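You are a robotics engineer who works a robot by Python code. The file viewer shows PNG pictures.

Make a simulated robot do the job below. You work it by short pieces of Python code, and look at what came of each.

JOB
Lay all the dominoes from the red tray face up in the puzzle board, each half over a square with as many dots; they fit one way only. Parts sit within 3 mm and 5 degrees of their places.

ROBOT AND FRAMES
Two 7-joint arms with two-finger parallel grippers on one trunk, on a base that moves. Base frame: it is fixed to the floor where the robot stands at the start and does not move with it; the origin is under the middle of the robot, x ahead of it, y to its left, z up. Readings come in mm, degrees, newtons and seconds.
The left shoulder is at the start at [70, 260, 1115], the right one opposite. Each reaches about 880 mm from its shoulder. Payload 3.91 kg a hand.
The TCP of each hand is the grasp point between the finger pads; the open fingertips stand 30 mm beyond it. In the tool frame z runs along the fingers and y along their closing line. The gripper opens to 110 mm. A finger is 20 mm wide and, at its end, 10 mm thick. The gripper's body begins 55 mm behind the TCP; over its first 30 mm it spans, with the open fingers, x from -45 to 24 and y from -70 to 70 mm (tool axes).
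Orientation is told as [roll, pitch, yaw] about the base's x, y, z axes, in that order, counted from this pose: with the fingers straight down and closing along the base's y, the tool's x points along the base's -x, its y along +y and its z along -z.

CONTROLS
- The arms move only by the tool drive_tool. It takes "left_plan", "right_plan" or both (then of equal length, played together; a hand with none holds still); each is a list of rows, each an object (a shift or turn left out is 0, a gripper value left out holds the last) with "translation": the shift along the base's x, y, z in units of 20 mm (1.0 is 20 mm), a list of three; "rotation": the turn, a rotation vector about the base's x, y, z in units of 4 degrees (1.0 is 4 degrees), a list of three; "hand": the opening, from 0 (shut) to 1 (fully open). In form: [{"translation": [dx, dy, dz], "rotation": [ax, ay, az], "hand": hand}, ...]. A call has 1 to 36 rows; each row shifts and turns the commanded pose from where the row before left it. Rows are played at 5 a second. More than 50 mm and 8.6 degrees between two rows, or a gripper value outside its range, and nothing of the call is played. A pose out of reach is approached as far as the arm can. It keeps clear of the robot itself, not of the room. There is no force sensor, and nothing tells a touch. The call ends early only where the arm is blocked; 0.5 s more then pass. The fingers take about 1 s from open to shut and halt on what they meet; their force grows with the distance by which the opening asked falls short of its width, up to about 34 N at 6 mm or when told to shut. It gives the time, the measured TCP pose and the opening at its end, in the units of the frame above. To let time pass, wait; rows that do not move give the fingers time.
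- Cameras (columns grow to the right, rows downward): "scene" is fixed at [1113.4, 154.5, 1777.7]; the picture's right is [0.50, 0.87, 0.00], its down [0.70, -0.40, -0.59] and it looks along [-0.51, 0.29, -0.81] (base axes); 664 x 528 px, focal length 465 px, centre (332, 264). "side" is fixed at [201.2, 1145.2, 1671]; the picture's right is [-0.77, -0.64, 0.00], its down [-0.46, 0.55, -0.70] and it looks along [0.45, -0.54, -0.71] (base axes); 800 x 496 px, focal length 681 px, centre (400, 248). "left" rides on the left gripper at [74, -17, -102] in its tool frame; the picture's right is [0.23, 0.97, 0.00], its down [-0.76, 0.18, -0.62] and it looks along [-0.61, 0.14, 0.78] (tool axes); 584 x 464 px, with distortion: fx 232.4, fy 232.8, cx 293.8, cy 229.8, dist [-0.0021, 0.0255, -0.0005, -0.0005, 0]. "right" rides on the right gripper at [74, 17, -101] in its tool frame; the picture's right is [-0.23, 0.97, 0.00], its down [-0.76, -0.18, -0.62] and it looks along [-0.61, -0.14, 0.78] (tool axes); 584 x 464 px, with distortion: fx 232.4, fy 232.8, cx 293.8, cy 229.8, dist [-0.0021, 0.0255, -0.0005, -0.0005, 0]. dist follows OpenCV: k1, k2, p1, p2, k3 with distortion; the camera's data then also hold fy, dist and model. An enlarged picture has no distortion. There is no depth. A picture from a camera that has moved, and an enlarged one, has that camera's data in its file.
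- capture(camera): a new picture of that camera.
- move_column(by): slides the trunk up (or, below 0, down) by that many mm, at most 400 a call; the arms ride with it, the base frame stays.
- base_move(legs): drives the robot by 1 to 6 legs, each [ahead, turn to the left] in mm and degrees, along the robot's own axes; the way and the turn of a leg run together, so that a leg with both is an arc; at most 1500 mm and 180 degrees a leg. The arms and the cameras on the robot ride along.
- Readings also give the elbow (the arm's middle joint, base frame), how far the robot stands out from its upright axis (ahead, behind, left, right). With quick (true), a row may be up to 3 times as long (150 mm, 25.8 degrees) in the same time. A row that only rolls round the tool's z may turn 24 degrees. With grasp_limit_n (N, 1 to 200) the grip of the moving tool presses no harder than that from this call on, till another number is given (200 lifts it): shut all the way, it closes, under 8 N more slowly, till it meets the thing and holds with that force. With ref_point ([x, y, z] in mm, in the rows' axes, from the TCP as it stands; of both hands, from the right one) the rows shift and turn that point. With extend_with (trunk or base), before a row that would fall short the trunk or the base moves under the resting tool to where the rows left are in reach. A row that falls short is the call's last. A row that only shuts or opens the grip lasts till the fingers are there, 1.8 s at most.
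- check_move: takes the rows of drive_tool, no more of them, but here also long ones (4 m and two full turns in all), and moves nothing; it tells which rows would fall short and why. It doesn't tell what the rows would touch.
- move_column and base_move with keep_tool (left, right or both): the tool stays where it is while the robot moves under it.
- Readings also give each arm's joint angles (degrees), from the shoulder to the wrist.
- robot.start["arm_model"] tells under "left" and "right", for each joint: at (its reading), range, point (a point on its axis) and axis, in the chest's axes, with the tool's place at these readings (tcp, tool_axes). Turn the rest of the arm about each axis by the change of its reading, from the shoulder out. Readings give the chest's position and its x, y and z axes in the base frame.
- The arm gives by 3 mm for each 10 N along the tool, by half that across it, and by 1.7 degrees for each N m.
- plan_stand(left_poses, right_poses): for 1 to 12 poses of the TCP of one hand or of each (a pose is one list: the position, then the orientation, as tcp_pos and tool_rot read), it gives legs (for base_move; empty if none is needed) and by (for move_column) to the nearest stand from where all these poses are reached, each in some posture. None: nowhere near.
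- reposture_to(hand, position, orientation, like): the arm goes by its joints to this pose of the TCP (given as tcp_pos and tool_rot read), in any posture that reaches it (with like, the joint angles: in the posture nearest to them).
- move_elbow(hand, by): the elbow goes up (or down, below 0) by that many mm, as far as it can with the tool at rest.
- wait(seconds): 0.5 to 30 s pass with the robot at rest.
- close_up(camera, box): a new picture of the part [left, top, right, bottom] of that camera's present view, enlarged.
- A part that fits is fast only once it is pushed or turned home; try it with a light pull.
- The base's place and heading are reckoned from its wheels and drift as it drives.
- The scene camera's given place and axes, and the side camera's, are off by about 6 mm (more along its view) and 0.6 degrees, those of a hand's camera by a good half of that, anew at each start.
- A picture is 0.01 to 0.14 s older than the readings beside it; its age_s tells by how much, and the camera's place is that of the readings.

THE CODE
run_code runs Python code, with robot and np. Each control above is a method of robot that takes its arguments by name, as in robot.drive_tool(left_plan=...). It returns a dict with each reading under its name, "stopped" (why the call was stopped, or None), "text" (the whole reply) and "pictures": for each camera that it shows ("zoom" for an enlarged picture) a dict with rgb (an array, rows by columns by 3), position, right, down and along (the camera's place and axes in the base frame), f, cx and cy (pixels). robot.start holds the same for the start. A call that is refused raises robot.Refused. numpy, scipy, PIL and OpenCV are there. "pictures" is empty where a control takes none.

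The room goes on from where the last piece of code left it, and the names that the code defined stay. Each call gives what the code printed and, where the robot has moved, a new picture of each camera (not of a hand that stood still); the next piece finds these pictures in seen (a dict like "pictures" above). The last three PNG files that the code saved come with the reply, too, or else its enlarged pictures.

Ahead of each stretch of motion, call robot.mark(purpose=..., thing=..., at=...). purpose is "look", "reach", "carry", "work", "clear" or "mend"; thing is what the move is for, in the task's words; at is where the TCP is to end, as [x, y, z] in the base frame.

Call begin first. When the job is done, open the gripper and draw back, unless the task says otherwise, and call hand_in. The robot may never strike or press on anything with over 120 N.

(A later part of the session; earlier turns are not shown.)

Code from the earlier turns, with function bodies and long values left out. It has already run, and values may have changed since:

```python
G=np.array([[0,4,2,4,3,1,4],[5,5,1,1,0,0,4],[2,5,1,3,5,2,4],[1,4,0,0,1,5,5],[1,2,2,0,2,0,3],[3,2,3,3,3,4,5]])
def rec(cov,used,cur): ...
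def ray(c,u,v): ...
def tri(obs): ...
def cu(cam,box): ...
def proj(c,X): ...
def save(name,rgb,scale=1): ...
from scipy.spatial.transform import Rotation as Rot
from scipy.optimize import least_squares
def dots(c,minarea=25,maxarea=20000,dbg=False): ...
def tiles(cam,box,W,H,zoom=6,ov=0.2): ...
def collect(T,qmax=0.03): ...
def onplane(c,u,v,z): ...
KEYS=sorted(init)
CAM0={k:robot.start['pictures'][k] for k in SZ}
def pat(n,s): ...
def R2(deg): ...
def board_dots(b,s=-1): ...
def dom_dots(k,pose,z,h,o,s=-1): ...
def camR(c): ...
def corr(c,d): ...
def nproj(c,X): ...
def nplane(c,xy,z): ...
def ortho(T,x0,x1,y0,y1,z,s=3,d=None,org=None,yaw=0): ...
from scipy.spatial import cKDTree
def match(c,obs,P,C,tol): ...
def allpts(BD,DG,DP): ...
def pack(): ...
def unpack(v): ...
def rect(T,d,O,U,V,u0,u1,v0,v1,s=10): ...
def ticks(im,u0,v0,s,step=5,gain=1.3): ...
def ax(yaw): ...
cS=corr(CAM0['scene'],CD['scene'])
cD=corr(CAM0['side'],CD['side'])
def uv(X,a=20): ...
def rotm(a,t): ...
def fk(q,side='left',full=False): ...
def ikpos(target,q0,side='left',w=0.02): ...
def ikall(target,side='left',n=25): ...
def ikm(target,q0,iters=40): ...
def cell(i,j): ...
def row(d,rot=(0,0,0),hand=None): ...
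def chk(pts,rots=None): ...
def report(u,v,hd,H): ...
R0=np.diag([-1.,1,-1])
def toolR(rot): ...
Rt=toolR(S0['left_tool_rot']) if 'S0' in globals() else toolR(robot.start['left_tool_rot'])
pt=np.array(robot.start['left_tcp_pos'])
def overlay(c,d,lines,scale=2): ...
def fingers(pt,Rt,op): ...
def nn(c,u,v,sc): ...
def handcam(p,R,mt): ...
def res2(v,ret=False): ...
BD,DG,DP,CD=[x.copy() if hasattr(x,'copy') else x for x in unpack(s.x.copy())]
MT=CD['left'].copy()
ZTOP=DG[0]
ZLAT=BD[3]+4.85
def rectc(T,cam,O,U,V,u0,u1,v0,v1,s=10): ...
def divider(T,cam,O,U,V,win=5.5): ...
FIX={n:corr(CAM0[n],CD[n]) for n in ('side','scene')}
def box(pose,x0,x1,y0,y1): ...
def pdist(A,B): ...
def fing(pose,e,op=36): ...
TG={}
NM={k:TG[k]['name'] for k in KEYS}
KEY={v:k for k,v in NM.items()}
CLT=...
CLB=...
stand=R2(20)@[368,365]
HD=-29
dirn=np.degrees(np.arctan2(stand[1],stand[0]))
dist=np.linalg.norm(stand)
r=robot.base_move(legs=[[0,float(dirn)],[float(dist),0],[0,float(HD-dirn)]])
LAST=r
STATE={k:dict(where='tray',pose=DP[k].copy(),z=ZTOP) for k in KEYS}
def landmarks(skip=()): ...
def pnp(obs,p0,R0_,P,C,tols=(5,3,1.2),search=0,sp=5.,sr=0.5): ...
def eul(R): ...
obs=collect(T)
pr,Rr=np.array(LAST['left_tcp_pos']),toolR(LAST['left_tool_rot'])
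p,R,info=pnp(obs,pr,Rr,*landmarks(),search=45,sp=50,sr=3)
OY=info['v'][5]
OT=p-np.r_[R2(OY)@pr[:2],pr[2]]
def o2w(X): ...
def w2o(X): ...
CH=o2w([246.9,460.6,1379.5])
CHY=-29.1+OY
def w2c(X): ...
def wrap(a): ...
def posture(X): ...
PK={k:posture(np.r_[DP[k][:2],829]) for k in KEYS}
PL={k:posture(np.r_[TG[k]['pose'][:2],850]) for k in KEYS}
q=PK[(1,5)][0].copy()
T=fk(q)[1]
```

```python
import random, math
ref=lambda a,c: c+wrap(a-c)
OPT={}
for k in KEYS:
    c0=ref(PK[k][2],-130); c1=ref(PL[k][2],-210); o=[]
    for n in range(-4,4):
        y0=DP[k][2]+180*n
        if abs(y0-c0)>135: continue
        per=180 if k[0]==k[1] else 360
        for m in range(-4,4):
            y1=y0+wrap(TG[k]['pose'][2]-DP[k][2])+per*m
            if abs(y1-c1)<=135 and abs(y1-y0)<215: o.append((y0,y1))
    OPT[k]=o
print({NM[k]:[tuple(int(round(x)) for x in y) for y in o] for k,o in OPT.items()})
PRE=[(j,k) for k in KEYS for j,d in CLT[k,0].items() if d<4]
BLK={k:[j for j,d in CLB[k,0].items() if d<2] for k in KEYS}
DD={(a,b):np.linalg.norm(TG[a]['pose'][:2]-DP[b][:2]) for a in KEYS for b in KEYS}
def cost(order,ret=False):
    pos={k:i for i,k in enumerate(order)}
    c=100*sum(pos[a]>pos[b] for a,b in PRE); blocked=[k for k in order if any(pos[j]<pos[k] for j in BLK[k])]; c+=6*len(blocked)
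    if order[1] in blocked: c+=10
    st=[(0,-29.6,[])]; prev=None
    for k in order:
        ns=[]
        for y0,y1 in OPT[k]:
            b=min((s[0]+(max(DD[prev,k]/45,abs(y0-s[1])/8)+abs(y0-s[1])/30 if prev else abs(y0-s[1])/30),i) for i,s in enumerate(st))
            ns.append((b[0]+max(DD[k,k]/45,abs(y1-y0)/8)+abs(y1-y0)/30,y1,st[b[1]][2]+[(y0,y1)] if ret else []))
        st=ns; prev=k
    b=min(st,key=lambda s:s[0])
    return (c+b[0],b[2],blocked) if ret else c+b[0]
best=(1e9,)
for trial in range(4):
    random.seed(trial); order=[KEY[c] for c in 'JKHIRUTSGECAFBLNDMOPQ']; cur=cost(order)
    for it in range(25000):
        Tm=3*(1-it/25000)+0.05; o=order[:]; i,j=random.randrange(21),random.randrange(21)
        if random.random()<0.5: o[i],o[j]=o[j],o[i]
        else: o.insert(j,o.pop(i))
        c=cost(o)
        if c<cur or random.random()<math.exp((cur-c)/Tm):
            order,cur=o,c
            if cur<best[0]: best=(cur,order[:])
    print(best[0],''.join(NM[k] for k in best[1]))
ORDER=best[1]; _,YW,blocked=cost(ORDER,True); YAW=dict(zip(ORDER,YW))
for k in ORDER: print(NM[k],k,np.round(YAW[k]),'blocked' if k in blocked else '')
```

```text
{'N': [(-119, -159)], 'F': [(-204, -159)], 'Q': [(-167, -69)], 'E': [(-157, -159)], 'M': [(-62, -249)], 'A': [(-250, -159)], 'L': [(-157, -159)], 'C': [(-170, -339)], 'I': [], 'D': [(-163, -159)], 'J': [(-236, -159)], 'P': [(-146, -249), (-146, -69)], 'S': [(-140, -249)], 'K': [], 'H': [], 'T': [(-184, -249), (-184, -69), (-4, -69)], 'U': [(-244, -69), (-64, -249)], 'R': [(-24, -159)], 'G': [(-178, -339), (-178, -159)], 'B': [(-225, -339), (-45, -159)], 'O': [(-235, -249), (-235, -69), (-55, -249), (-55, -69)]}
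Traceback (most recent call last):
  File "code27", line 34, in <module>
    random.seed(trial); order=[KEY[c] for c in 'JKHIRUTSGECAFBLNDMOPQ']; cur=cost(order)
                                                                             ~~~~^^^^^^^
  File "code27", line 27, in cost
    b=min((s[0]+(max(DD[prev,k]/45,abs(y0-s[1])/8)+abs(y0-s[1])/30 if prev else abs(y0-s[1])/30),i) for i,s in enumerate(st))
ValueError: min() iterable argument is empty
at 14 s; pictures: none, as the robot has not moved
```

```python
OPT={}
for k in KEYS:
    c0=ref(PK[k][2],-130); c1=ref(PL[k][2],-210)
    for lim in (128,138,150):
        o=[]
        for n in range(-4,4):
            y0=DP[k][2]+180*n
            if abs(y0-c0)>lim: continue
            per=180 if k[0]==k[1] else 360
            for m in range(-4,4):
                y1=y0+wrap(TG[k]['pose'][2]-DP[k][2])+per*m
                if abs(y1-c1)<=lim and abs(y1-y0)<215: o.append((y0,y1))
        if o: break
    OPT[k]=o
best=(1e9,)
for trial in range(3):
    random.seed(trial); order=[KEY[c] for c in 'JKHIRUTSGECAFBLNDMOPQ']; cur=cost(order)
    for it in range(20000):
        Tm=3*(1-it/20000)+0.05; o=order[:]; i,j=random.randrange(21),random.randrange(21)
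        if random.random()<0.5: o[i],o[j]=o[j],o[i]
        else: o.insert(j,o.pop(i))
        c=cost(o)
        if c<cur or random.random()<math.exp((cur-c)/Tm):
            order,cur=o,c
            if cur<best[0]: best=(cur,order[:])
    print(best[0],''.join(NM[k] for k in best[1]))
ORDER=best[1]; _,YW,blocked=cost(ORDER,True); YAW=dict(zip(ORDER,YW))
for k in ORDER: print(NM[k],k,np.round(YAW[k]),'J7',round(YAW[k][0]-ref(PK[k][2],-130)),round(YAW[k][1]-ref(PL[k][2],-210)),'blocked' if k in blocked else '')
```

```text
541.8456784493674 RKISTUNHBDFLGQMOAEPJC
541.223443361579 RHKITNSUBGFLDPOAEQMJC
541.223443361579 RHKITNSUBGFLDPOAEQMJC
R (3, 5) [ -24. -159.] J7 89 19 
H (2, 5) [-167.  -69.] J7 -28 145 
K (2, 4) [-136.  -69.] J7 -2 144 
I (1, 3) [-91. -69.] J7 36 148 
T (3, 3) [ -4. -69.] J7 127 122 
N (0, 0) [-119. -159.] J7 13 43 
S (2, 3) [-140. -249.] J7 -23 -56 
U (3, 4) [-244.  -69.] J7 -120 115 
B (4, 5) [ -45. -159.] J7 86 67 
G (4, 4) [-178. -159.] J7 -21 83 
F (0, 1) [-204. -159.] J7 -81 80 blocked
L (1, 1) [-157. -159.] J7 -30 44 
D (1, 4) [-163. -159.] J7 -32 73 
P (2, 2) [-146. -249.] J7 -40 -49 blocked
O (5, 5) [-235. -249.] J7 -95 -51 blocked
A (0, 5) [-250. -159.] J7 -117 63 blocked
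E (0, 3) [-157. -159.] J7 0 76 blocked
Q (0, 2) [-167.  -69.] J7 -50 124 blocked
M (0, 4) [ -62. -249.] J7 82 -42 blocked
J (1, 5) [-236. -159.] J7 -93 52 blocked
C (1, 2) [-170. -339.] J7 -18 -110 blocked
at 14 s; pictures: none, as the robot has not moved
```

```python
def cost2(order):
    pos={k:i for i,k in enumerate(order)}
    return cost(order)+10*sum(any(pos[j]<pos[k] for j in BLK[k]) for k in order)+(0 if NM[order[0]]=='R' else 5)
best=(1e9,)
for trial in range(3):
    random.seed(trial+10); order=ORDER[:]; cur=cost2(order)
    for it in range(15000):
        Tm=4*(1-it/15000)+0.05; o=order[:]; i,j=random.randrange(21),random.randrange(21)
        if random.random()<0.5: o[i],o[j]=o[j],o[i]
        else: o.insert(j,o.pop(i))
        c=cost2(o)
        if c<cur or random.random()<math.exp((cur-c)/Tm):
            order,cur=o,c
            if cur<best[0]: best=(cur,order[:])
    print(best[0],''.join(NM[k] for k in best[1]))
ORDER=best[1]; _,YW,blocked=cost(ORDER,True); YAW=dict(zip(ORDER,YW))
for k in ORDER: print(NM[k],k,np.round(YAW[k]),'J7',round(YAW[k][0]-ref(PK[k][2],-130)),round(YAW[k][1]-ref(PL[k][2],-210)),'blocked' if k in blocked else '')
def c2w(X): return np.r_[R2(CHY)@X[:2],X[2]]+CH
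k=ORDER[0]; X1=np.r_[DP[k][:2],900]; q1,m,y=posture(X1); q1[6]=wrap(YAW[k][0]-y); print(q1,m)
qs=np.array(LAST['left_joint angles'])
for t in np.linspace(0,1,11):
    P,T,pts,_=fk(qs+(q1-qs)*t,full=True); W=c2w(P); print(round(t,1),uv(W),W[2].round(),'tilt',np.degrees(np.arccos(-T[2,2])).round(),'elbow',uv(c2w(pts[3])),c2w(pts[3])[2].round())
print('window frame corner',[ (uv(onplane(cS,527,472,z)),z) for z in (900,1000,1100)],[ (uv(onplane(cD,225,115,z)),z) for z in (900,1000,1100)], tri([(cS,527,472),(cD,224,113)]))
```

```text
630.688349479725 RKITNHBGFQSOADLEPUMJC
630.688349479725 RKITNHBGFQSOADLEPUMJC
630.688349479725 RKITNHBGFQSOADLEPUMJC
R (3, 5) [ -24. -159.] J7 89 19 
K (2, 4) [-136.  -69.] J7 -2 144 
I (1, 3) [-91. -69.] J7 36 148 
T (3, 3) [ -4. -69.] J7 127 122 
N (0, 0) [-119. -159.] J7 13 43 
H (2, 5) [-167.  -69.] J7 -28 145 
B (4, 5) [ -45. -159.] J7 86 67 
G (4, 4) [-178. -159.] J7 -21 83 
F (0, 1) [-204. -159.] J7 -81 80 blocked
Q (0, 2) [-167.  -69.] J7 -50 124 
S (2, 3) [-140. -249.] J7 -23 -56 
O (5, 5) [-235. -249.] J7 -95 -51 blocked
A (0, 5) [-250. -159.] J7 -117 63 blocked
D (1, 4) [-163. -159.] J7 -32 73 
L (1, 1) [-157. -159.] J7 -30 44 
E (0, 3) [-157. -159.] J7 0 76 blocked
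P (2, 2) [-146. -249.] J7 -40 -49 blocked
U (3, 4) [-244.  -69.] J7 -120 115 blocked
M (0, 4) [ -62. -249.] J7 82 -42 blocked
J (1, 5) [-236. -159.] J7 -93 52 blocked
C (1, 2) [-170. -339.] J7 -18 -110 blocked
[  59.48   75.56 -100.55   67.66  -49.73    7.3    91.54] 34.27327893254933
0.0 [1018.  436.] 1397.0 tilt 0.0 elbow [845. 618.] 1649.0
0.1 [1051.  482.] 1367.0 tilt 5.0 elbow [851. 658.] 1619.0
0.2 [1077.  523.] 1324.0 tilt 9.0 elbow [858. 690.] 1582.0
0.3 [1095.  557.] 1270.0 tilt 12.0 elbow [866. 713.] 1542.0
0.4 [1107.  581.] 1209.0 tilt 14.0 elbow [877. 727.] 1500.0
0.5 [1112.  593.] 1145.0 tilt 14.0 elbow [888. 732.] 1458.0
0.6 [1112.  596.] 1081.0 tilt 13.0 elbow [901. 727.] 1419.0
0.7 [1111.  590.] 1022.0 tilt 12.0 elbow [916. 713.] 1382.0
0.8 [1111.  579.] 971.0 tilt 9.0 elbow [930. 691.] 1352.0
0.9 [1115.  564.] 929.0 tilt 5.0 elbow [945. 663.] 1328.0
code29:23: RuntimeWarning: invalid value encountered in arccos
  P,T,pts,_=fk(qs+(q1-qs)*t,full=True); W=c2w(P); print(round(t,1),uv(W),W[2].round(),'tilt',np.degrees(np.arccos(-T[2,2])).round(),'elbow',uv(c2w(pts[3])),c2w(pts[3])[2].round())
1.0 [1126.  547.] 900.0 tilt nan elbow [959. 630.] 1312.0
window frame corner [(array([1250.,  132.]), 900), (array([1233.,   91.]), 1000), (array([1217.,   49.]), 1100)] [(array([1274.,   69.]), 900), (array([1185.,  190.]), 1000), (array([1096.,  312.]), 1100)] (array([1128.61,  532.53,  941.71]), [0.4, 0.4])
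at 14 s; pictures: none, as the robot has not moved
```

```python
cam=handcam(pt,Rt,MT); Rc=camR(cam)
def boxlines(O,Rm,lo,hi):
    Ls=[]
    for a in range(3):
        b,c=[i for i in range(3) if i!=a]
        for vb in (lo[b],hi[b]):
            for vc in (lo[c],hi[c]):
                p1=np.zeros(3);p1[b]=vb;p1[c]=vc;p2=p1.copy();p1[a]=lo[a];p2[a]=hi[a]; Ls.append([O+Rm@p1,O+Rm@p2])
    return Ls
Ls=boxlines(cam['position'],Rc,[-21,-21,-27],[21,21,0])
im=overlay(CAM0['side'],CD['side'],Ls,5); im2=overlay(CAM0['scene'],CD['scene'],Ls,5)
save('a.png',np.hstack([im[0:1400,2900:3950],im2[0:1400,1200:1900]]))
w1=cu('side',[130,20,270,180]); w2=cu('scene',[500,400,610,500]); save('b.png',np.hstack([w1['rgb'][:496],w2['rgb'][:496]]))
for k in KEYS: print(NM[k],uv(DP[k]),end='; ')
```

```text
N [1097.  269.]; F [1038.  541.]; Q [1054.  604.]; E [932. 304.]; M [1033.  262.]; A [907. 530.]; L [1051.  482.]; C [940. 354.]; I [958. 563.]; D [1092.  207.]; J [911. 452.]; P [1143.  611.]; S [1134.  483.]; K [975. 475.]; H [982. 422.]; T [1097.  337.]; U [1114.  407.]; R [1126.  547.]; G [953. 254.]; B [1056.  423.]; O [1030.  347.];
at 14 s; pictures: a.png, b.png
```

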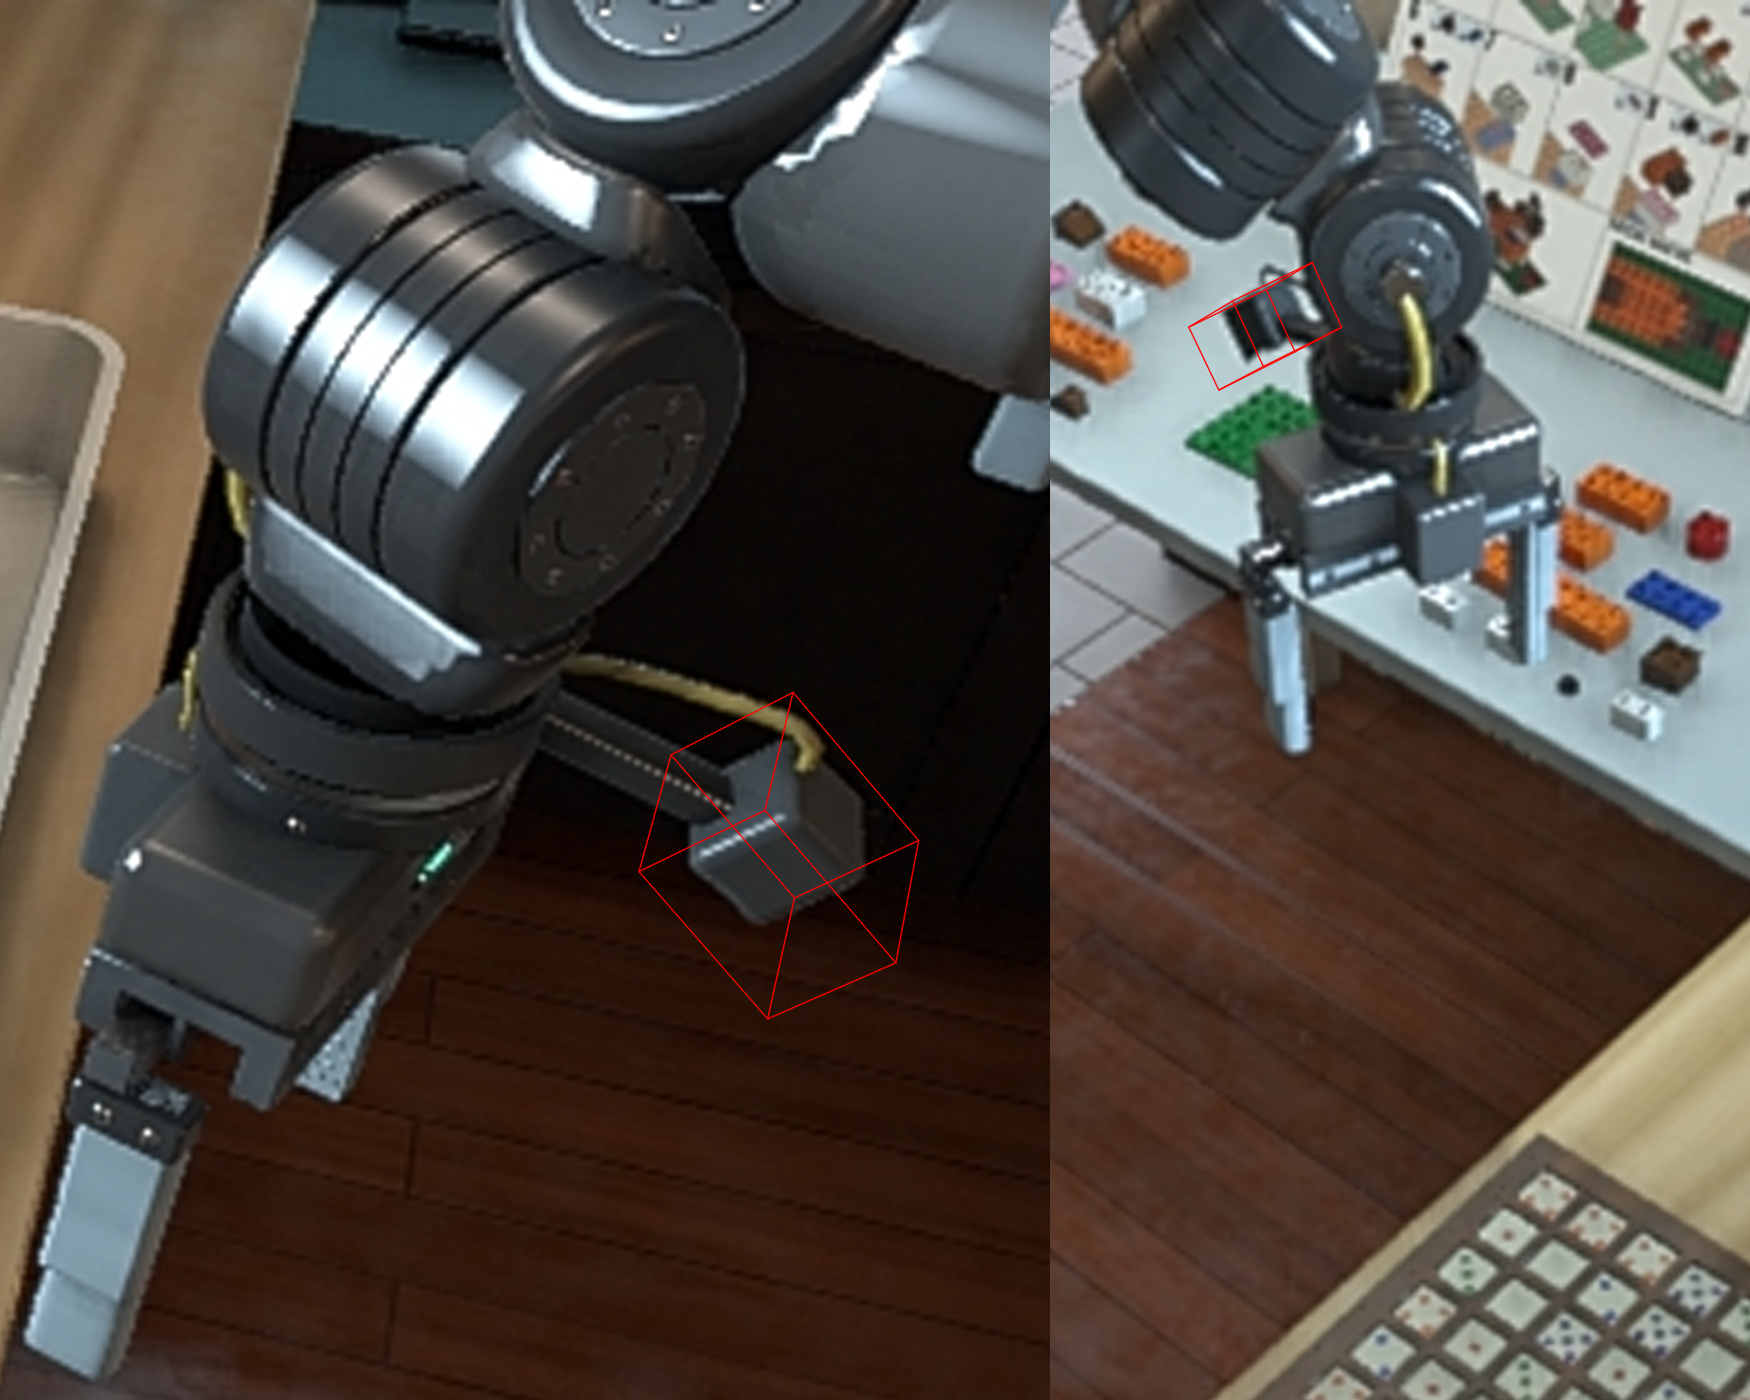

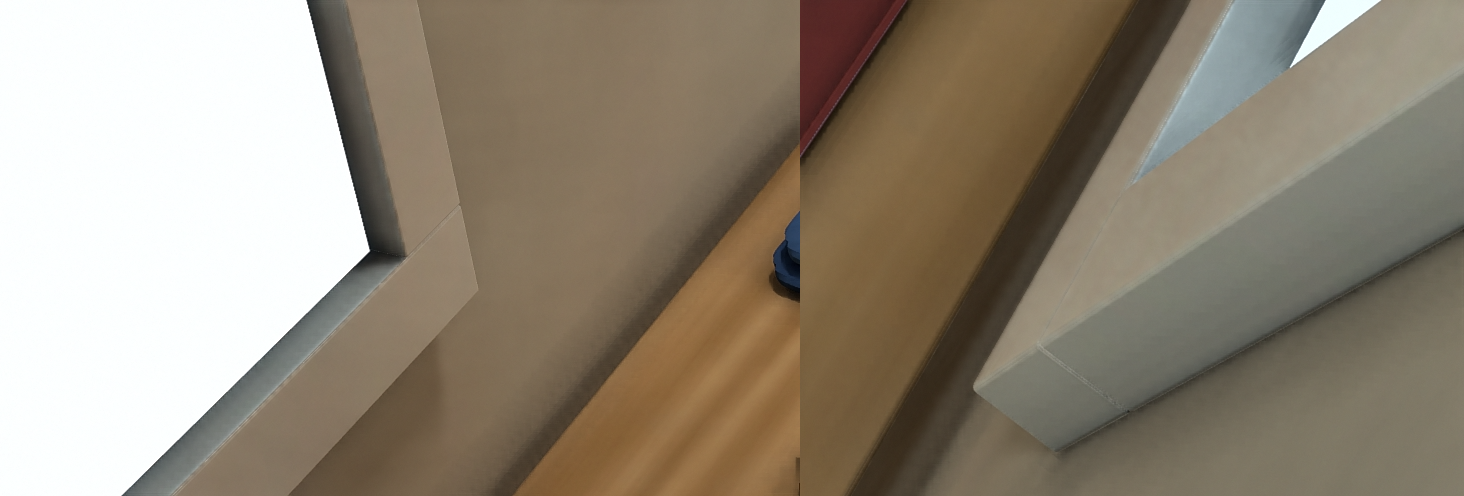

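```python
for nm in 'PS':
    k=KEY[nm]; y0=ref(DP[k][2]+(180 if nm=='P' else 0),0); OPT[k]=[(y0,y0+wrap(TG[k]['pose'][2]-DP[k][2]))]; print(nm,OPT[k])
best=(1e9,)
for trial in range(3):
    random.seed(trial+20); order=ORDER[:]; cur=cost2(order)
    for it in range(15000):
        Tm=4*(1-it/15000)+0.05; o=order[:]; i,j=random.randrange(21),random.randrange(21)
        if random.random()<0.5: o[i],o[j]=o[j],o[i]
        else: o.insert(j,o.pop(i))
        c=cost2(o)
        if c<cur or random.random()<math.exp((cur-c)/Tm):
            order,cur=o,c
            if cur<best[0]: best=(cur,order[:])
ORDER=best[1]; _,YW,blocked=cost(ORDER,True); YAW=dict(zip(ORDER,YW))
print(best[0],[(NM[k],*[int(round(x)) for x in YAW[k]],'b' if k in blocked else '') for k in ORDER])
assert NM[ORDER[0]]=='R'
k=ORDER[0]; X1=np.r_[DP[k][:2],ZTOP+30+45]; q1,m,y=posture(X1); q1[6]=wrap(YAW[k][0]-y)
fl=lambda a:[float(x) for x in a]
robot.mark(purpose='reach',thing='domino 3-5',at=fl(w2o(np.r_[DP[k][:2],ZTOP+25])))
r=robot.reposture_to(hand='left',position=fl(w2o(X1)),orientation=[0,0,float(YAW[k][0]-OY)],like=fl(q1)); print(r['text']); LAST=r; print(w2o(X1),q1)
```

```text
P [(np.float64(33.715694929441156), np.float64(-69.27718978988685))]
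S [(np.float64(39.976803152122756), np.float64(-69.27718978988702))]
636.8954700290476 [('R', -24, -159, ''), ('H', -167, -69, ''), ('T', -4, -69, ''), ('I', -91, -69, ''), ('S', 40, -69, ''), ('N', -119, -159, ''), ('C', -170, -339, ''), ('A', -250, -159, ''), ('K', -136, -69, ''), ('B', -45, -159, 'b'), ('G', -178, -159, ''), ('E', -157, -159, ''), ('F', -204, -159, 'b'), ('L', -157, -159, ''), ('D', -163, -159, 'b'), ('U', -244, -69, ''), ('M', -62, -249, 'b'), ('O', -235, -249, 'b'), ('J', -236, -159, 'b'), ('Q', -167, -69, 'b'), ('P', 34, -69, 'b')]
time: 17.3
left_tcp_pos: [885.3, 897.7, 877.5]
left_tool_rot: [-0.1, 0.0, -23.0]
left_opening: 110.1
left_joint angles: [51.1, 73.1, -92.1, 63.7, -49.5, 6.7, 89.2]
left_elbow: [699.8, 910.7, 1290.7]
right_tcp_pos: [541.4, 341.7, 1395.1]
right_tool_rot: [0.1, 0.1, -29.0]
right_opening: 110.1
right_joint angles: [134.5, -2.3, -79.3, 108.4, -80.2, 44.3, -151.0]
right_elbow: [436.0, 110.9, 1647.8]
trunk travel left (down, up): [-889.0, 51.0]
robot x, y, heading: [246.1, 460.0, -29.2]
stands out: [416.0, 284.0, 762.0, 323.0]
chest position: [248.9, 461.5, 1378.9]
chest axes: [[0.8749, -0.4843, 0.0], [0.4843, 0.8749, -0.0003], [0.0002, 0.0002, 1.0]]
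[885.43 897.36 878.56] [ 55.42  73.16 -99.18  64.14 -47.2    8.26  91.1 ]
at 17 s; pictures: scene, left, side
```

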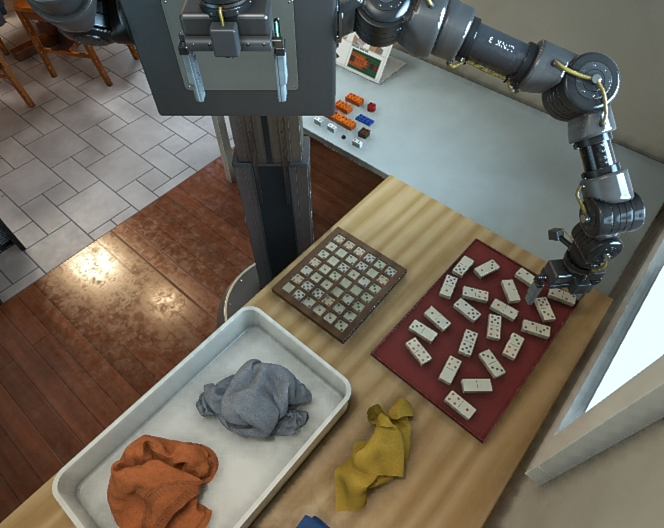

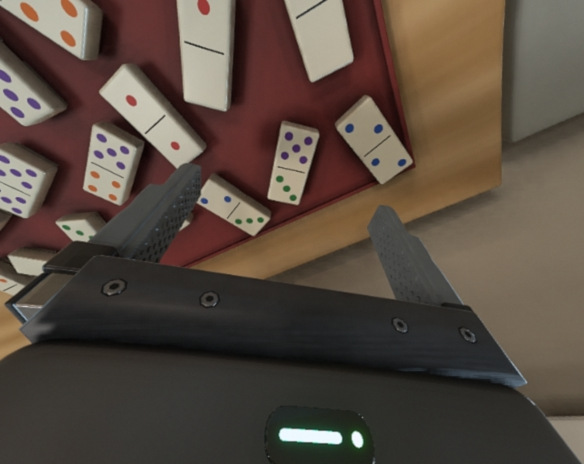

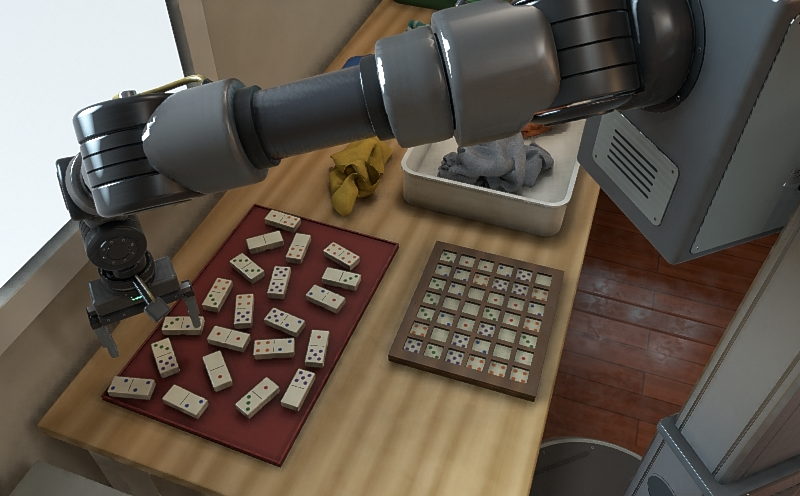

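```python
def handtiles():
    return [cu('left',b) for b in ([40,10,273,195],[230,10,463,195],[60,120,293,305],[250,120,483,305],[210,110,376,242])]
def reading(r=None):
    r=r or LAST; return o2w(r['left_tcp_pos']),Rot.from_euler('z',OY,degrees=True).as_matrix()@toolR(r['left_tool_rot'])
def locate(skip=(),T=None,show=True):
    T=T or handtiles(); obs=collect(T); p0,R0_=reading()
    p,R,info=pnp(obs,p0,R0_,*landmarks(skip),tols=(4.5,2.5,0.8),sp=3,sr=0.3)
    if show: print('hand',p,eul(R),'vs reading',info['v'],'n',info['n'],'of',len(obs),'rms %.3f'%info['rms'],'sd',info['sd'][:3])
    return p,R,T,obs,info
p,R,T,obs,info=locate()
print('want',X1,YAW[k][0])
def chkw(poses):
    rows=[]; p,R=reading(); y=ref(eul(R)[2],CURY)
    for X in poses:
        d=np.array(X[:3])-p; rows.append(row(np.r_[R2(-OY)@d[:2],d[2]],(0,0,X[3]-y))); p=np.array(X[:3]); y=X[3]
    return robot.check_move(left_plan=rows)['text']
CURY=YAW[k][0]
def cyc(k): return [np.r_[DP[k][:2],828,YAW[k][0]],np.r_[DP[k][:2],862,YAW[k][0]],np.r_[TG[k]['pose'][:2],868,YAW[k][1]],np.r_[TG[k]['pose'][:2],836,YAW[k][1]]]
def cyc2(k): return [np.r_[DP[k][:2],828,YAW[k][0]],np.r_[TG[k]['pose'][:2],865,YAW[k][1]]]
for kk in ORDER: print(NM[kk],chkw(cyc(kk)))
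```

```text
hand [872.16 899.64 878.08] [ -0.04  -0.04 -23.5 ] vs reading [ 0.8   0.24  0.79  0.04 -0.06 -0.03] n 30 of 30 rms 0.012 sd [0.06 0.03 0.04]
want [871.49 899.05 878.34] -23.51732361926028
R every row is in reach
H every row is in reach
T every row is in reach
I every row is in reach
S every row is in reach
N every row is in reach
C every row is in reach
A every row is in reach
K every row is in reach
B every row is in reach
G every row is in reach
E every row is in reach
F every row is in reach
L every row is in reach
D every row is in reach
U every row is in reach
M every row is in reach
O every row is in reach
J every row is in reach
Q every row is in reach
P every row is in reach
at 17 s; pictures: scene, side, 078_zoom.png, 079_zoom.png, 080_zoom.png
```

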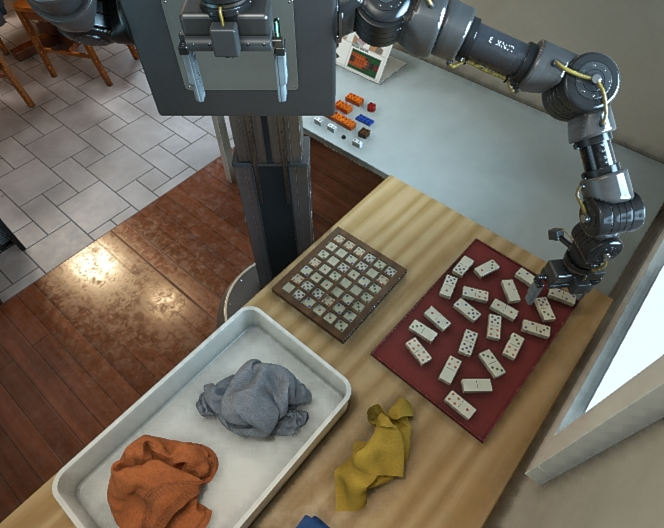

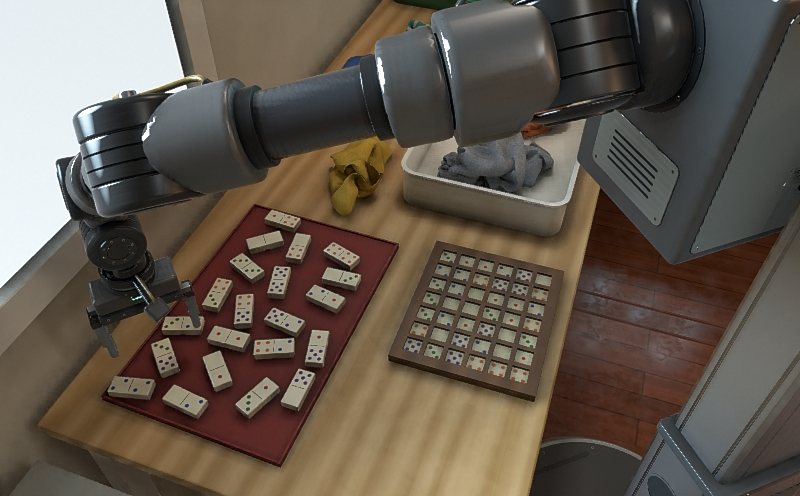

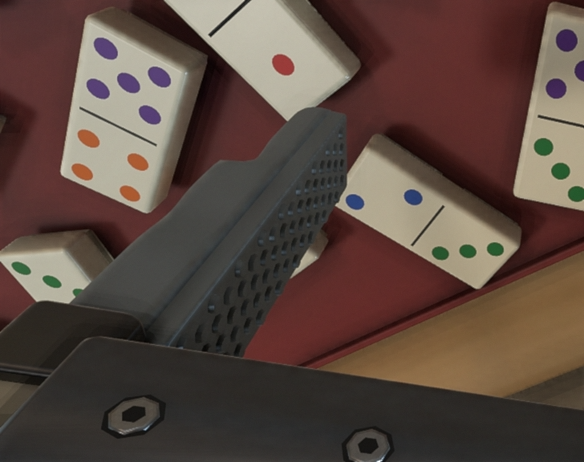

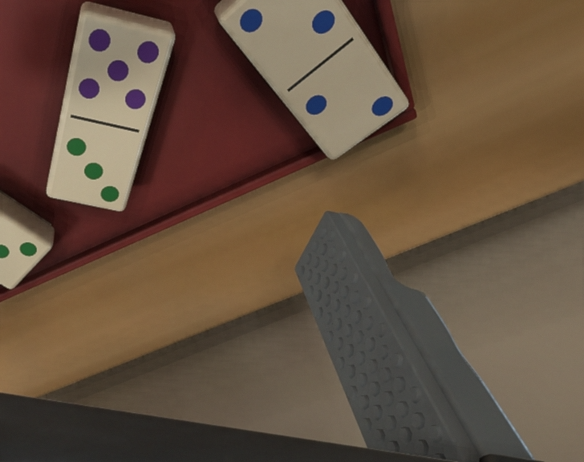

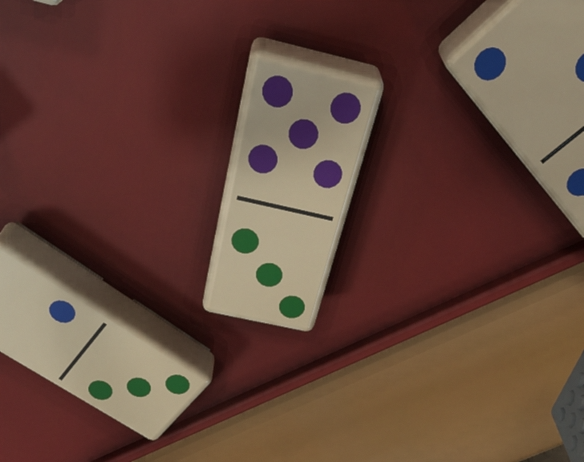

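```python
CMD=np.r_[X1,YAW[k][0]]; LOG=[]
def play(W,hands=None,**kw):
    """W: world poses [x,y,z,yaw] of the command, one per row"""
    global CMD,LAST,CURY
    rows=[];c=CMD.copy()
    for i,w in enumerate(W):
        d=np.array(w)-c; c=np.array(w,float)
        assert np.linalg.norm(d[:3])<49.9 and abs(d[3])<8.59,(i,d)
        rows.append(row(np.r_[R2(-OY)@d[:2],d[2]],(0,0,d[3]),None if hands is None or hands[i] is None else hands[i]/110))
    r=robot.drive_tool(left_plan=rows,**kw); CMD=c; LAST=r; CURY=c[3]
    print('t',r['time'],'rows',len(rows),'open',r['left_opening'],'q',np.round(r['left_joint angles']).astype(int).tolist(),'chest z',r['chest position'][2],'read-cmd',(o2w(r['left_tcp_pos'])-c[:3]).round(1),'STOPPED '+str(r['stopped']) if r['stopped'] else '')
    if 'short' in r['text'] or r['stopped']: print(r['text'])
    return r
def sm(t): t=np.clip(t,0,1); return t*t*(3-2*t)
def now(p,R): return np.r_[p,ref(eul(R)[2],CURY)]
DEPTH=4.8; OPEN=37
goal=np.r_[DP[k][:2],ZTOP+30-DEPTH,YAW[k][0]]; end=CMD+(goal-now(p,R))
fr=np.array([0.04,0.14,0.28,0.45,0.62,0.78,0.9,0.97,1.0])
r=play([CMD+(end-CMD)*f for f in fr],[OPEN]*len(fr))
p,R,T,obs,info=locate(); print('err',now(p,R)-goal)
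save('a.png',T[-1]['rgb'])
```

```text
t 19.4 rows 9 open 37.1 q [46, 67, -93, 54, -44, 10, 88] chest z 1378.9 read-cmd [ 0.2  0.  -0.2] 
hand [871.39 899.61 828.25] [ -0.09  -0.01 -23.49] vs reading [ 0.33  1.11 -0.33 -0.04 -0.11 -0.02] n 21 of 21 rms 0.009 sd [0.03 0.02 0.04]
err [-0.11  0.55 -0.29  0.03]
at 19 s; pictures: scene, left, side, a.png
```

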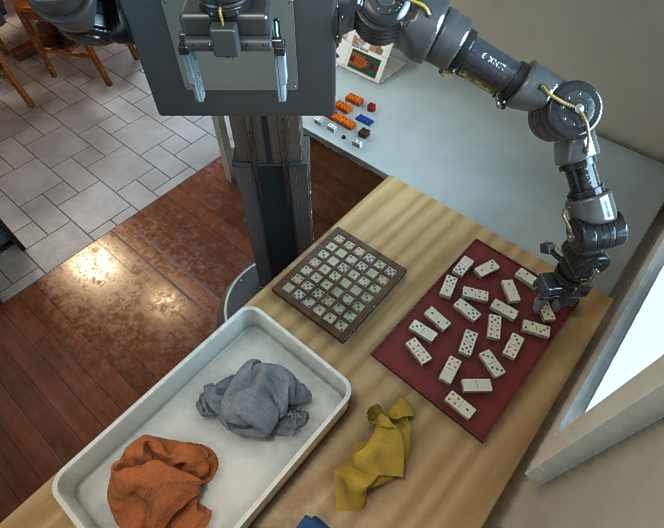

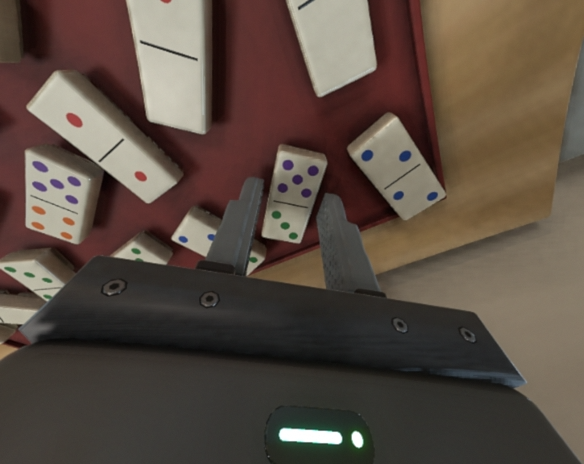

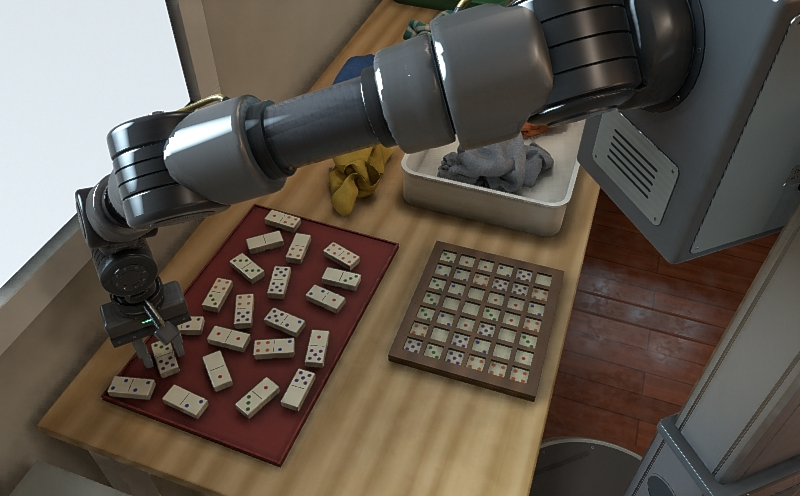

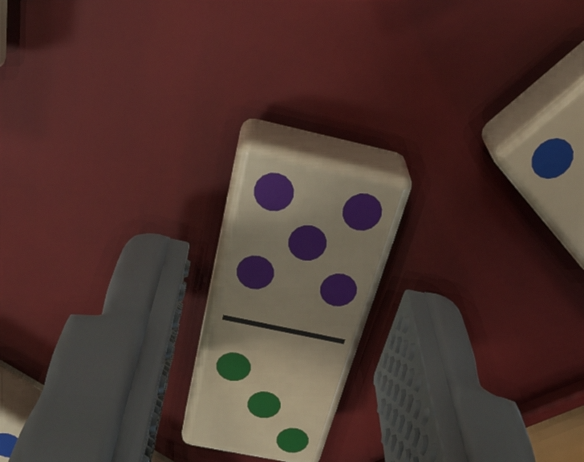

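```python
r=play([CMD],[0],grasp_limit_n=10)
CAMT=handcam(np.zeros(3),np.eye(3),MT)   # the camera in the tool frame
def inhand(k,T,p0,R0_,show=True):
    """pose of the domino's top face in the tool frame; p0,R0_ = guess"""
    obs=collect(T[-1:]); P,C=dom_dots(k,np.zeros(3),0,DG[1],DG[2],s=1)
    v=np.zeros(6)
    def pose(v): return p0+v[:3],Rot.from_rotvec(np.radians(v[3:])).as_matrix()@R0_
    for tol in (4,2,1):
        pp,RR=pose(v); Ms=[];Os=[]
        if len(P) and len(obs):
            oi,idx=match(CAMT,obs,P@RR.T+pp,C,tol); Ms+=list(P[idx]); Os+=list(obs[oi,:2])
        nd=len(Ms)
        dv=divider(T[-1:],CAMT,pp,RR[:,0],RR[:,1])
        if dv is not None and abs(dv[1]-21.95)<1.2: Ms+=[[0,-10.98,0],[0,10.98,0]]; Os+=list(nproj(CAMT,dv[0])[0])
        Ms=np.array(Ms);Os=np.array(Os); w=np.r_[[0.03]*nd,[0.05]*(len(Ms)-nd)][:,None]
        def f(v,raw=False):
            pp,RR=pose(v); xy,z=nproj(CAMT,Ms@RR.T+pp); e=(xy-Os)*z[:,None]
            return e if raw else np.r_[(e/w).ravel(),v[:3]/[1.5,1,0.3 if nd<3 else 1],v[3:]/([0.3,0.3,1] if nd<3 else [1,1,1])]
        s=least_squares(f,v); v=s.x
    pp,RR=pose(v); sd=np.sqrt(np.diag(np.linalg.inv(s.jac.T@s.jac)))
    if show: print('in hand',pp,'tilt',np.degrees(RR[:2,2]),'yaw',np.degrees(np.arctan(RR[1,0]/RR[0,0])).round(2),'change',v,'n',nd,len(Ms)-nd,'rms %.3f'%np.sqrt((f(v,True)**2).mean()),'sd',sd)
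    return pp,RR
def Rz(a): return Rot.from_euler('z',a,degrees=True).as_matrix()
T=handtiles(); p,R,T,obs,info=locate(skip=[k],T=T)
HP,HR=inhand(k,T,R.T@(np.r_[DP[k][:2],ZTOP]-p),R.T@Rz(DP[k][2]))
print('domino world',p+R@HP,DP[k])
g=cu('left',[235,140,350,232]); save('a.png',overlay(dict(g,**CAMT),np.zeros(6),fingers(np.zeros(3),np.eye(3),LAST['left_opening']+1.6),2))
```

```text
t 20.5 rows 1 open 27.4 q [46, 67, -93, 54, -44, 10, 88] chest z 1378.9 read-cmd [ 0.2 -0.4 -0. ] 
hand [871.45 899.17 828.51] [ -0.14   0.01 -23.5 ] vs reading [ 0.4   1.07 -0.27  0.02 -0.11 -0.03] n 14 of 22 rms 0.006 sd [0.04 0.04 0.04]
in hand [-0.07 -0.02 25.14] tilt [-0.11 -0.27] yaw 0.05 change [ 0.02  0.01 -0.03 -0.13  0.12  0.03] n 8 2 rms 0.016 sd [0.09 0.02 0.15 0.18 0.13 0.04]
domino world [871.48 899.07 803.37] [871.49 899.05 156.48]
at 21 s; pictures: scene, left, side, a.png
```

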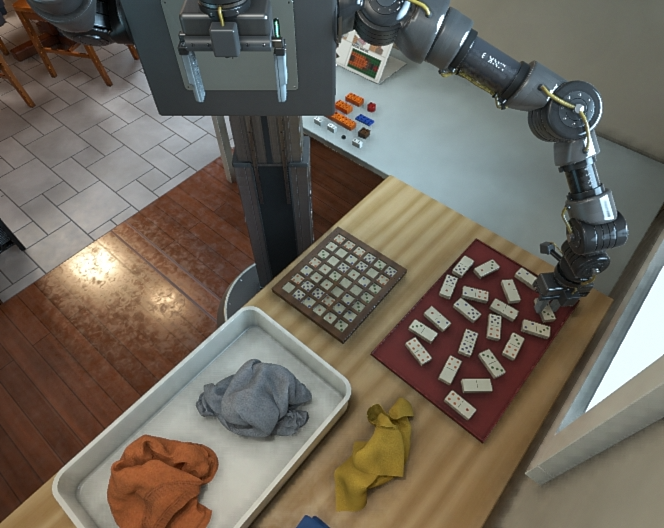

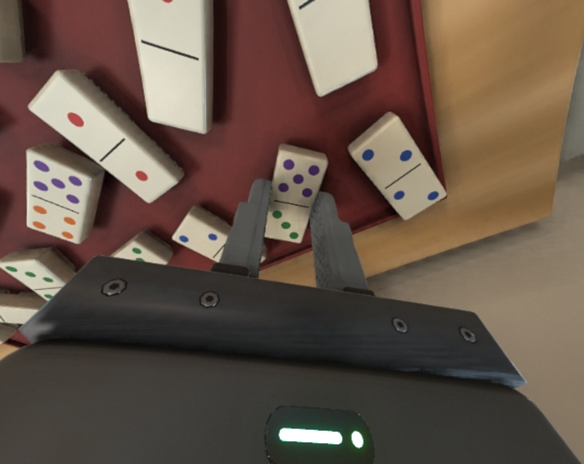

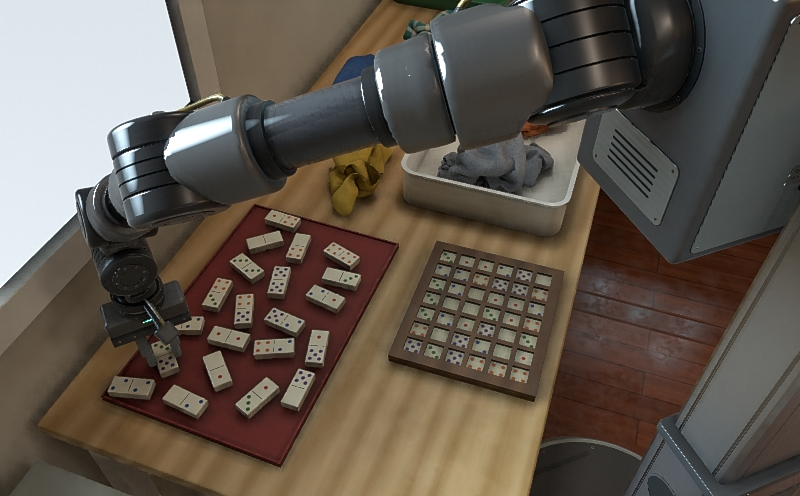

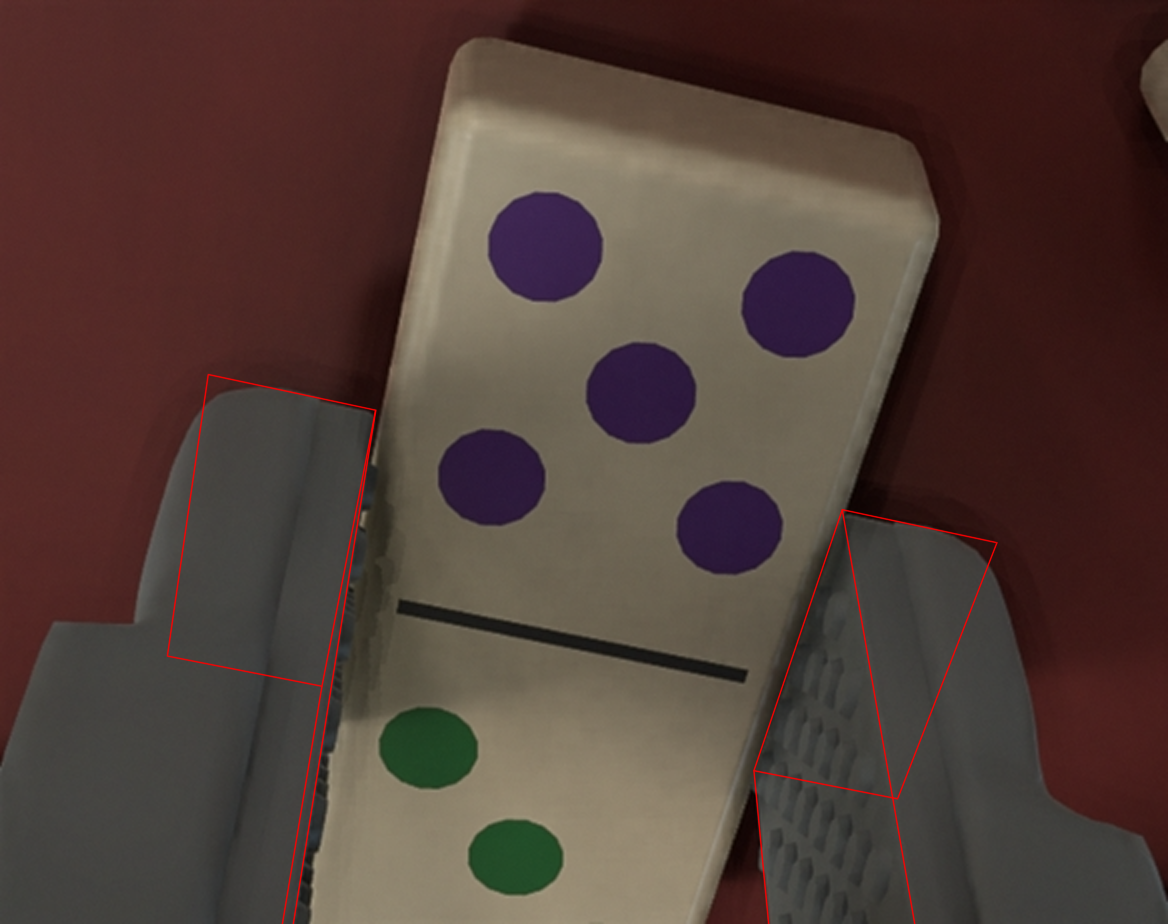

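```python
cS=FIX['scene']; cD=FIX['side']
t1=cu('side',[390,130,590,250]); t2=cu('scene',[220,290,370,420]); save('a.png',np.hstack([t1['rgb'][:496],t2['rgb'][:496]]))
for z in (840,860,880,900):
    print(z,[uv(onplane(cS,*x,z)) for x in ((270,315),(335,365))],[uv(onplane(cD,*x,z)) for x in ((425,177),(545,205))])
```

```text
840 [array([646.,  88.]), array([840.,  90.])] [array([866.,  47.]), array([636.,  48.])]
860 [array([655.,  81.]), array([846.,  84.])] [array([860.,  70.]), array([635.,  72.])]
880 [array([665.,  74.]), array([851.,  77.])] [array([853.,  93.]), array([633.,  95.])]
900 [array([675.,  67.]), array([857.,  70.])] [array([846., 116.]), array([632., 118.])]
at 21 s; pictures: a.png
```

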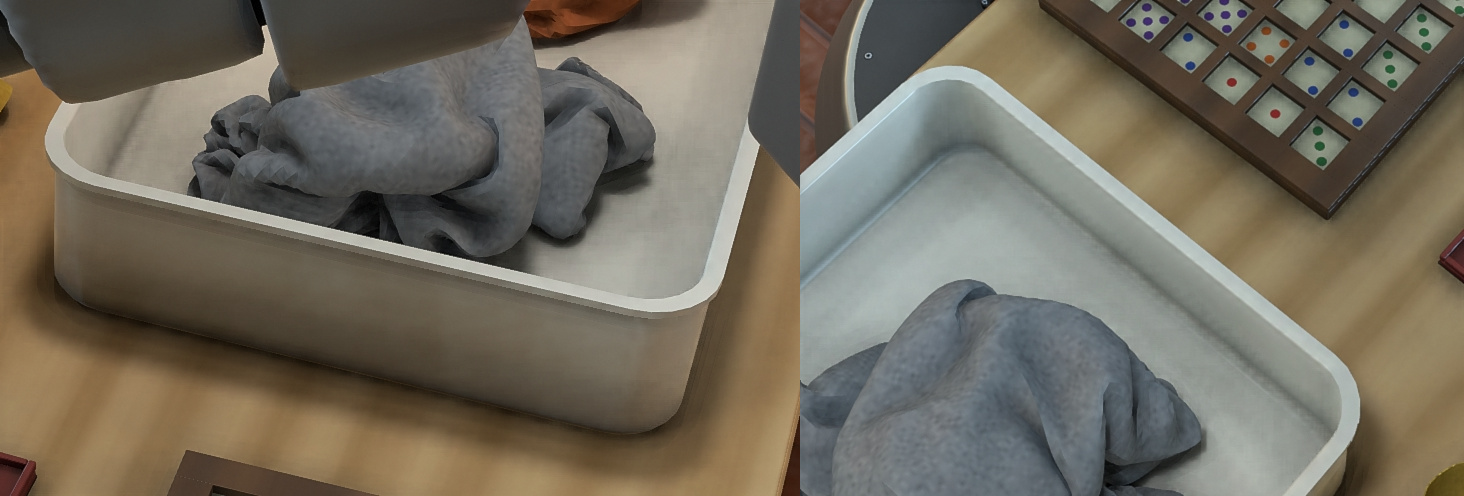

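```python
def profile(L,A,vmax=46,wmax=8.4):
    """fractions per row for a move of length L and turn A, eased in and out"""
    for n in range(5,40):
        w=np.ones(n); w[:2]=[0.25,0.68]; w[-3:]=np.minimum(w[-3:],[0.75,0.4,0.12]); w/=w.sum()
        if w.max()*L<=vmax and w.max()*abs(A)<=wmax: return np.cumsum(w)
def transit(a,b,zt,up,down):
    """up: heights gained before the sideways way starts; down: heights above b for the last rows"""
    f=profile(np.linalg.norm(b[:2]-a[:2]),b[3]-a[3]); W=[np.r_[a[:2],a[2]+u,a[3]] for u in up]; z0=W[-1][2]; n=len(f)
    z1=b[2]+down[0]
    for i,x in enumerate(f):
        w=a+(b-a)*x; z=zt
        if i==0: z=z0+(zt-z0)*0.65
        if i==n-2: z=zt+(z1-zt)*0.3
        if i==n-1: z=z1
        w[2]=z; W.append(w)
    W+=[np.r_[b[:2],b[2]+d,b[3]] for d in down[1:]]
    return W
def wallgap(W):
    g=1e9
    for w in W:
        c=w[:2]+86*np.array([np.cos(np.radians(w[3]+193)),np.sin(np.radians(w[3]+193))])
        g=min(g,1243-max((c@R2(20))[0]+25,(w[:2]@R2(20))[0]+76))
    return round(g)
def precheck(W):
    rows=[];c=CMD.copy()
    for w in W:
        d=np.array(w)-c; c=np.array(w,float); rows.append(row(np.r_[R2(-OY)@d[:2],d[2]],(0,0,d[3])))
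    t=robot.check_move(left_plan=rows)['text']; assert 'every row is in reach' in t,t
    assert wallgap(W)>15,wallgap(W)
ZSEAT=ZLAT+12; ZT=866
def tool_for(k,HP,HR,ztop,yaw):
    """tool pose [x,y,z,yaw] that puts the held domino at its place with its top at ztop"""
    R=Rz(yaw)@R0; dy=np.degrees(np.arctan2(*(R@HR)[1::-1,0])); per=180 if k[0]==k[1] else 360
    e=(TG[k]['pose'][2]-dy+per/2)%per-per/2; assert abs(e)<8,e
    R=Rz(yaw+e)@R0
    return np.r_[np.r_[TG[k]['pose'][:2],ztop]-R@HP,yaw+e]
BIAS=np.zeros(4); BIAS=now(p,R)-CMD; print('bias',BIAS)
STATE[k]['where']='hand'
goal=tool_for(k,HP,HR,ZLAT+16+5,YAW[k][1])
W=transit(CMD,goal-BIAS*[0,0,1,1],ZT,[3,12,24],[12,4,0]); precheck(W)
robot.mark(purpose='carry',thing='domino 3-5',at=fl(w2o(goal[:3]-[0,0,8])))
r=play(W)
def measure(k):
    global p,R,T,obs,HP,HR
    T=handtiles(); HP,HR=inhand(k,T,HP,HR); p,R,T,obs,info=locate(skip=[k],T=T)
    Xw=p+R@HP; Rw=R@HR; tp=TG[k]['pose']; per=180 if k[0]==k[1] else 360
    ey=(np.degrees(np.arctan2(Rw[1,0],Rw[0,0]))-tp[2]+per/2)%per-per/2
    foot=Xw-16*Rw[:,2]; e=(foot[:2]-tp[:2])
    print('OFFSET along/across',(e@R2(tp[2])).round(2),'yaw %.2f'%ey,'feet above lattice %.2f'%(foot[2]-ZLAT),'tips above seated tops %.2f'%(p[2]-30-ZSEAT),'tilt',np.degrees(Rw[:2,2]).round(2),'true-cmd',(now(p,R)-CMD).round(2))
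    return np.r_[e,foot[2]-ZLAT,ey]
E=measure(k); save('a.png',T[-1]['rgb'])
```

```text
bias [ 0.63  0.7  -0.29  0.04]
t 25.7 rows 24 open 27.4 q [48, 53, -110, 124, -53, -50, 19] chest z 1377.8 read-cmd [ 0.2 -0.  -1.1] 
in hand [-0.07 -0.02 25.21] tilt [-0.07 -0.1 ] yaw 0.03 change [ 0.   -0.    0.06  0.17 -0.04 -0.02] n 7 0 rms 0.007 sd [0.1  0.03 0.19 0.25 0.15 0.04]
hand [573.98 630.82 844.54] [  -0.1    -0.2  -159.12] vs reading [-0.18  0.41  0.96 -0.04  0.09 -0.05] n 20 of 27 rms 0.040 sd [0.05 0.03 0.07]
OFFSET along/across [0.07 0.38] yaw 0.13 feet above lattice 5.04 tips above seated tops 4.25 tilt [0.12 0.04] true-cmd [ 0.06  0.38 -0.19  0.15]
at 26 s; pictures: scene, left, side, a.png
```

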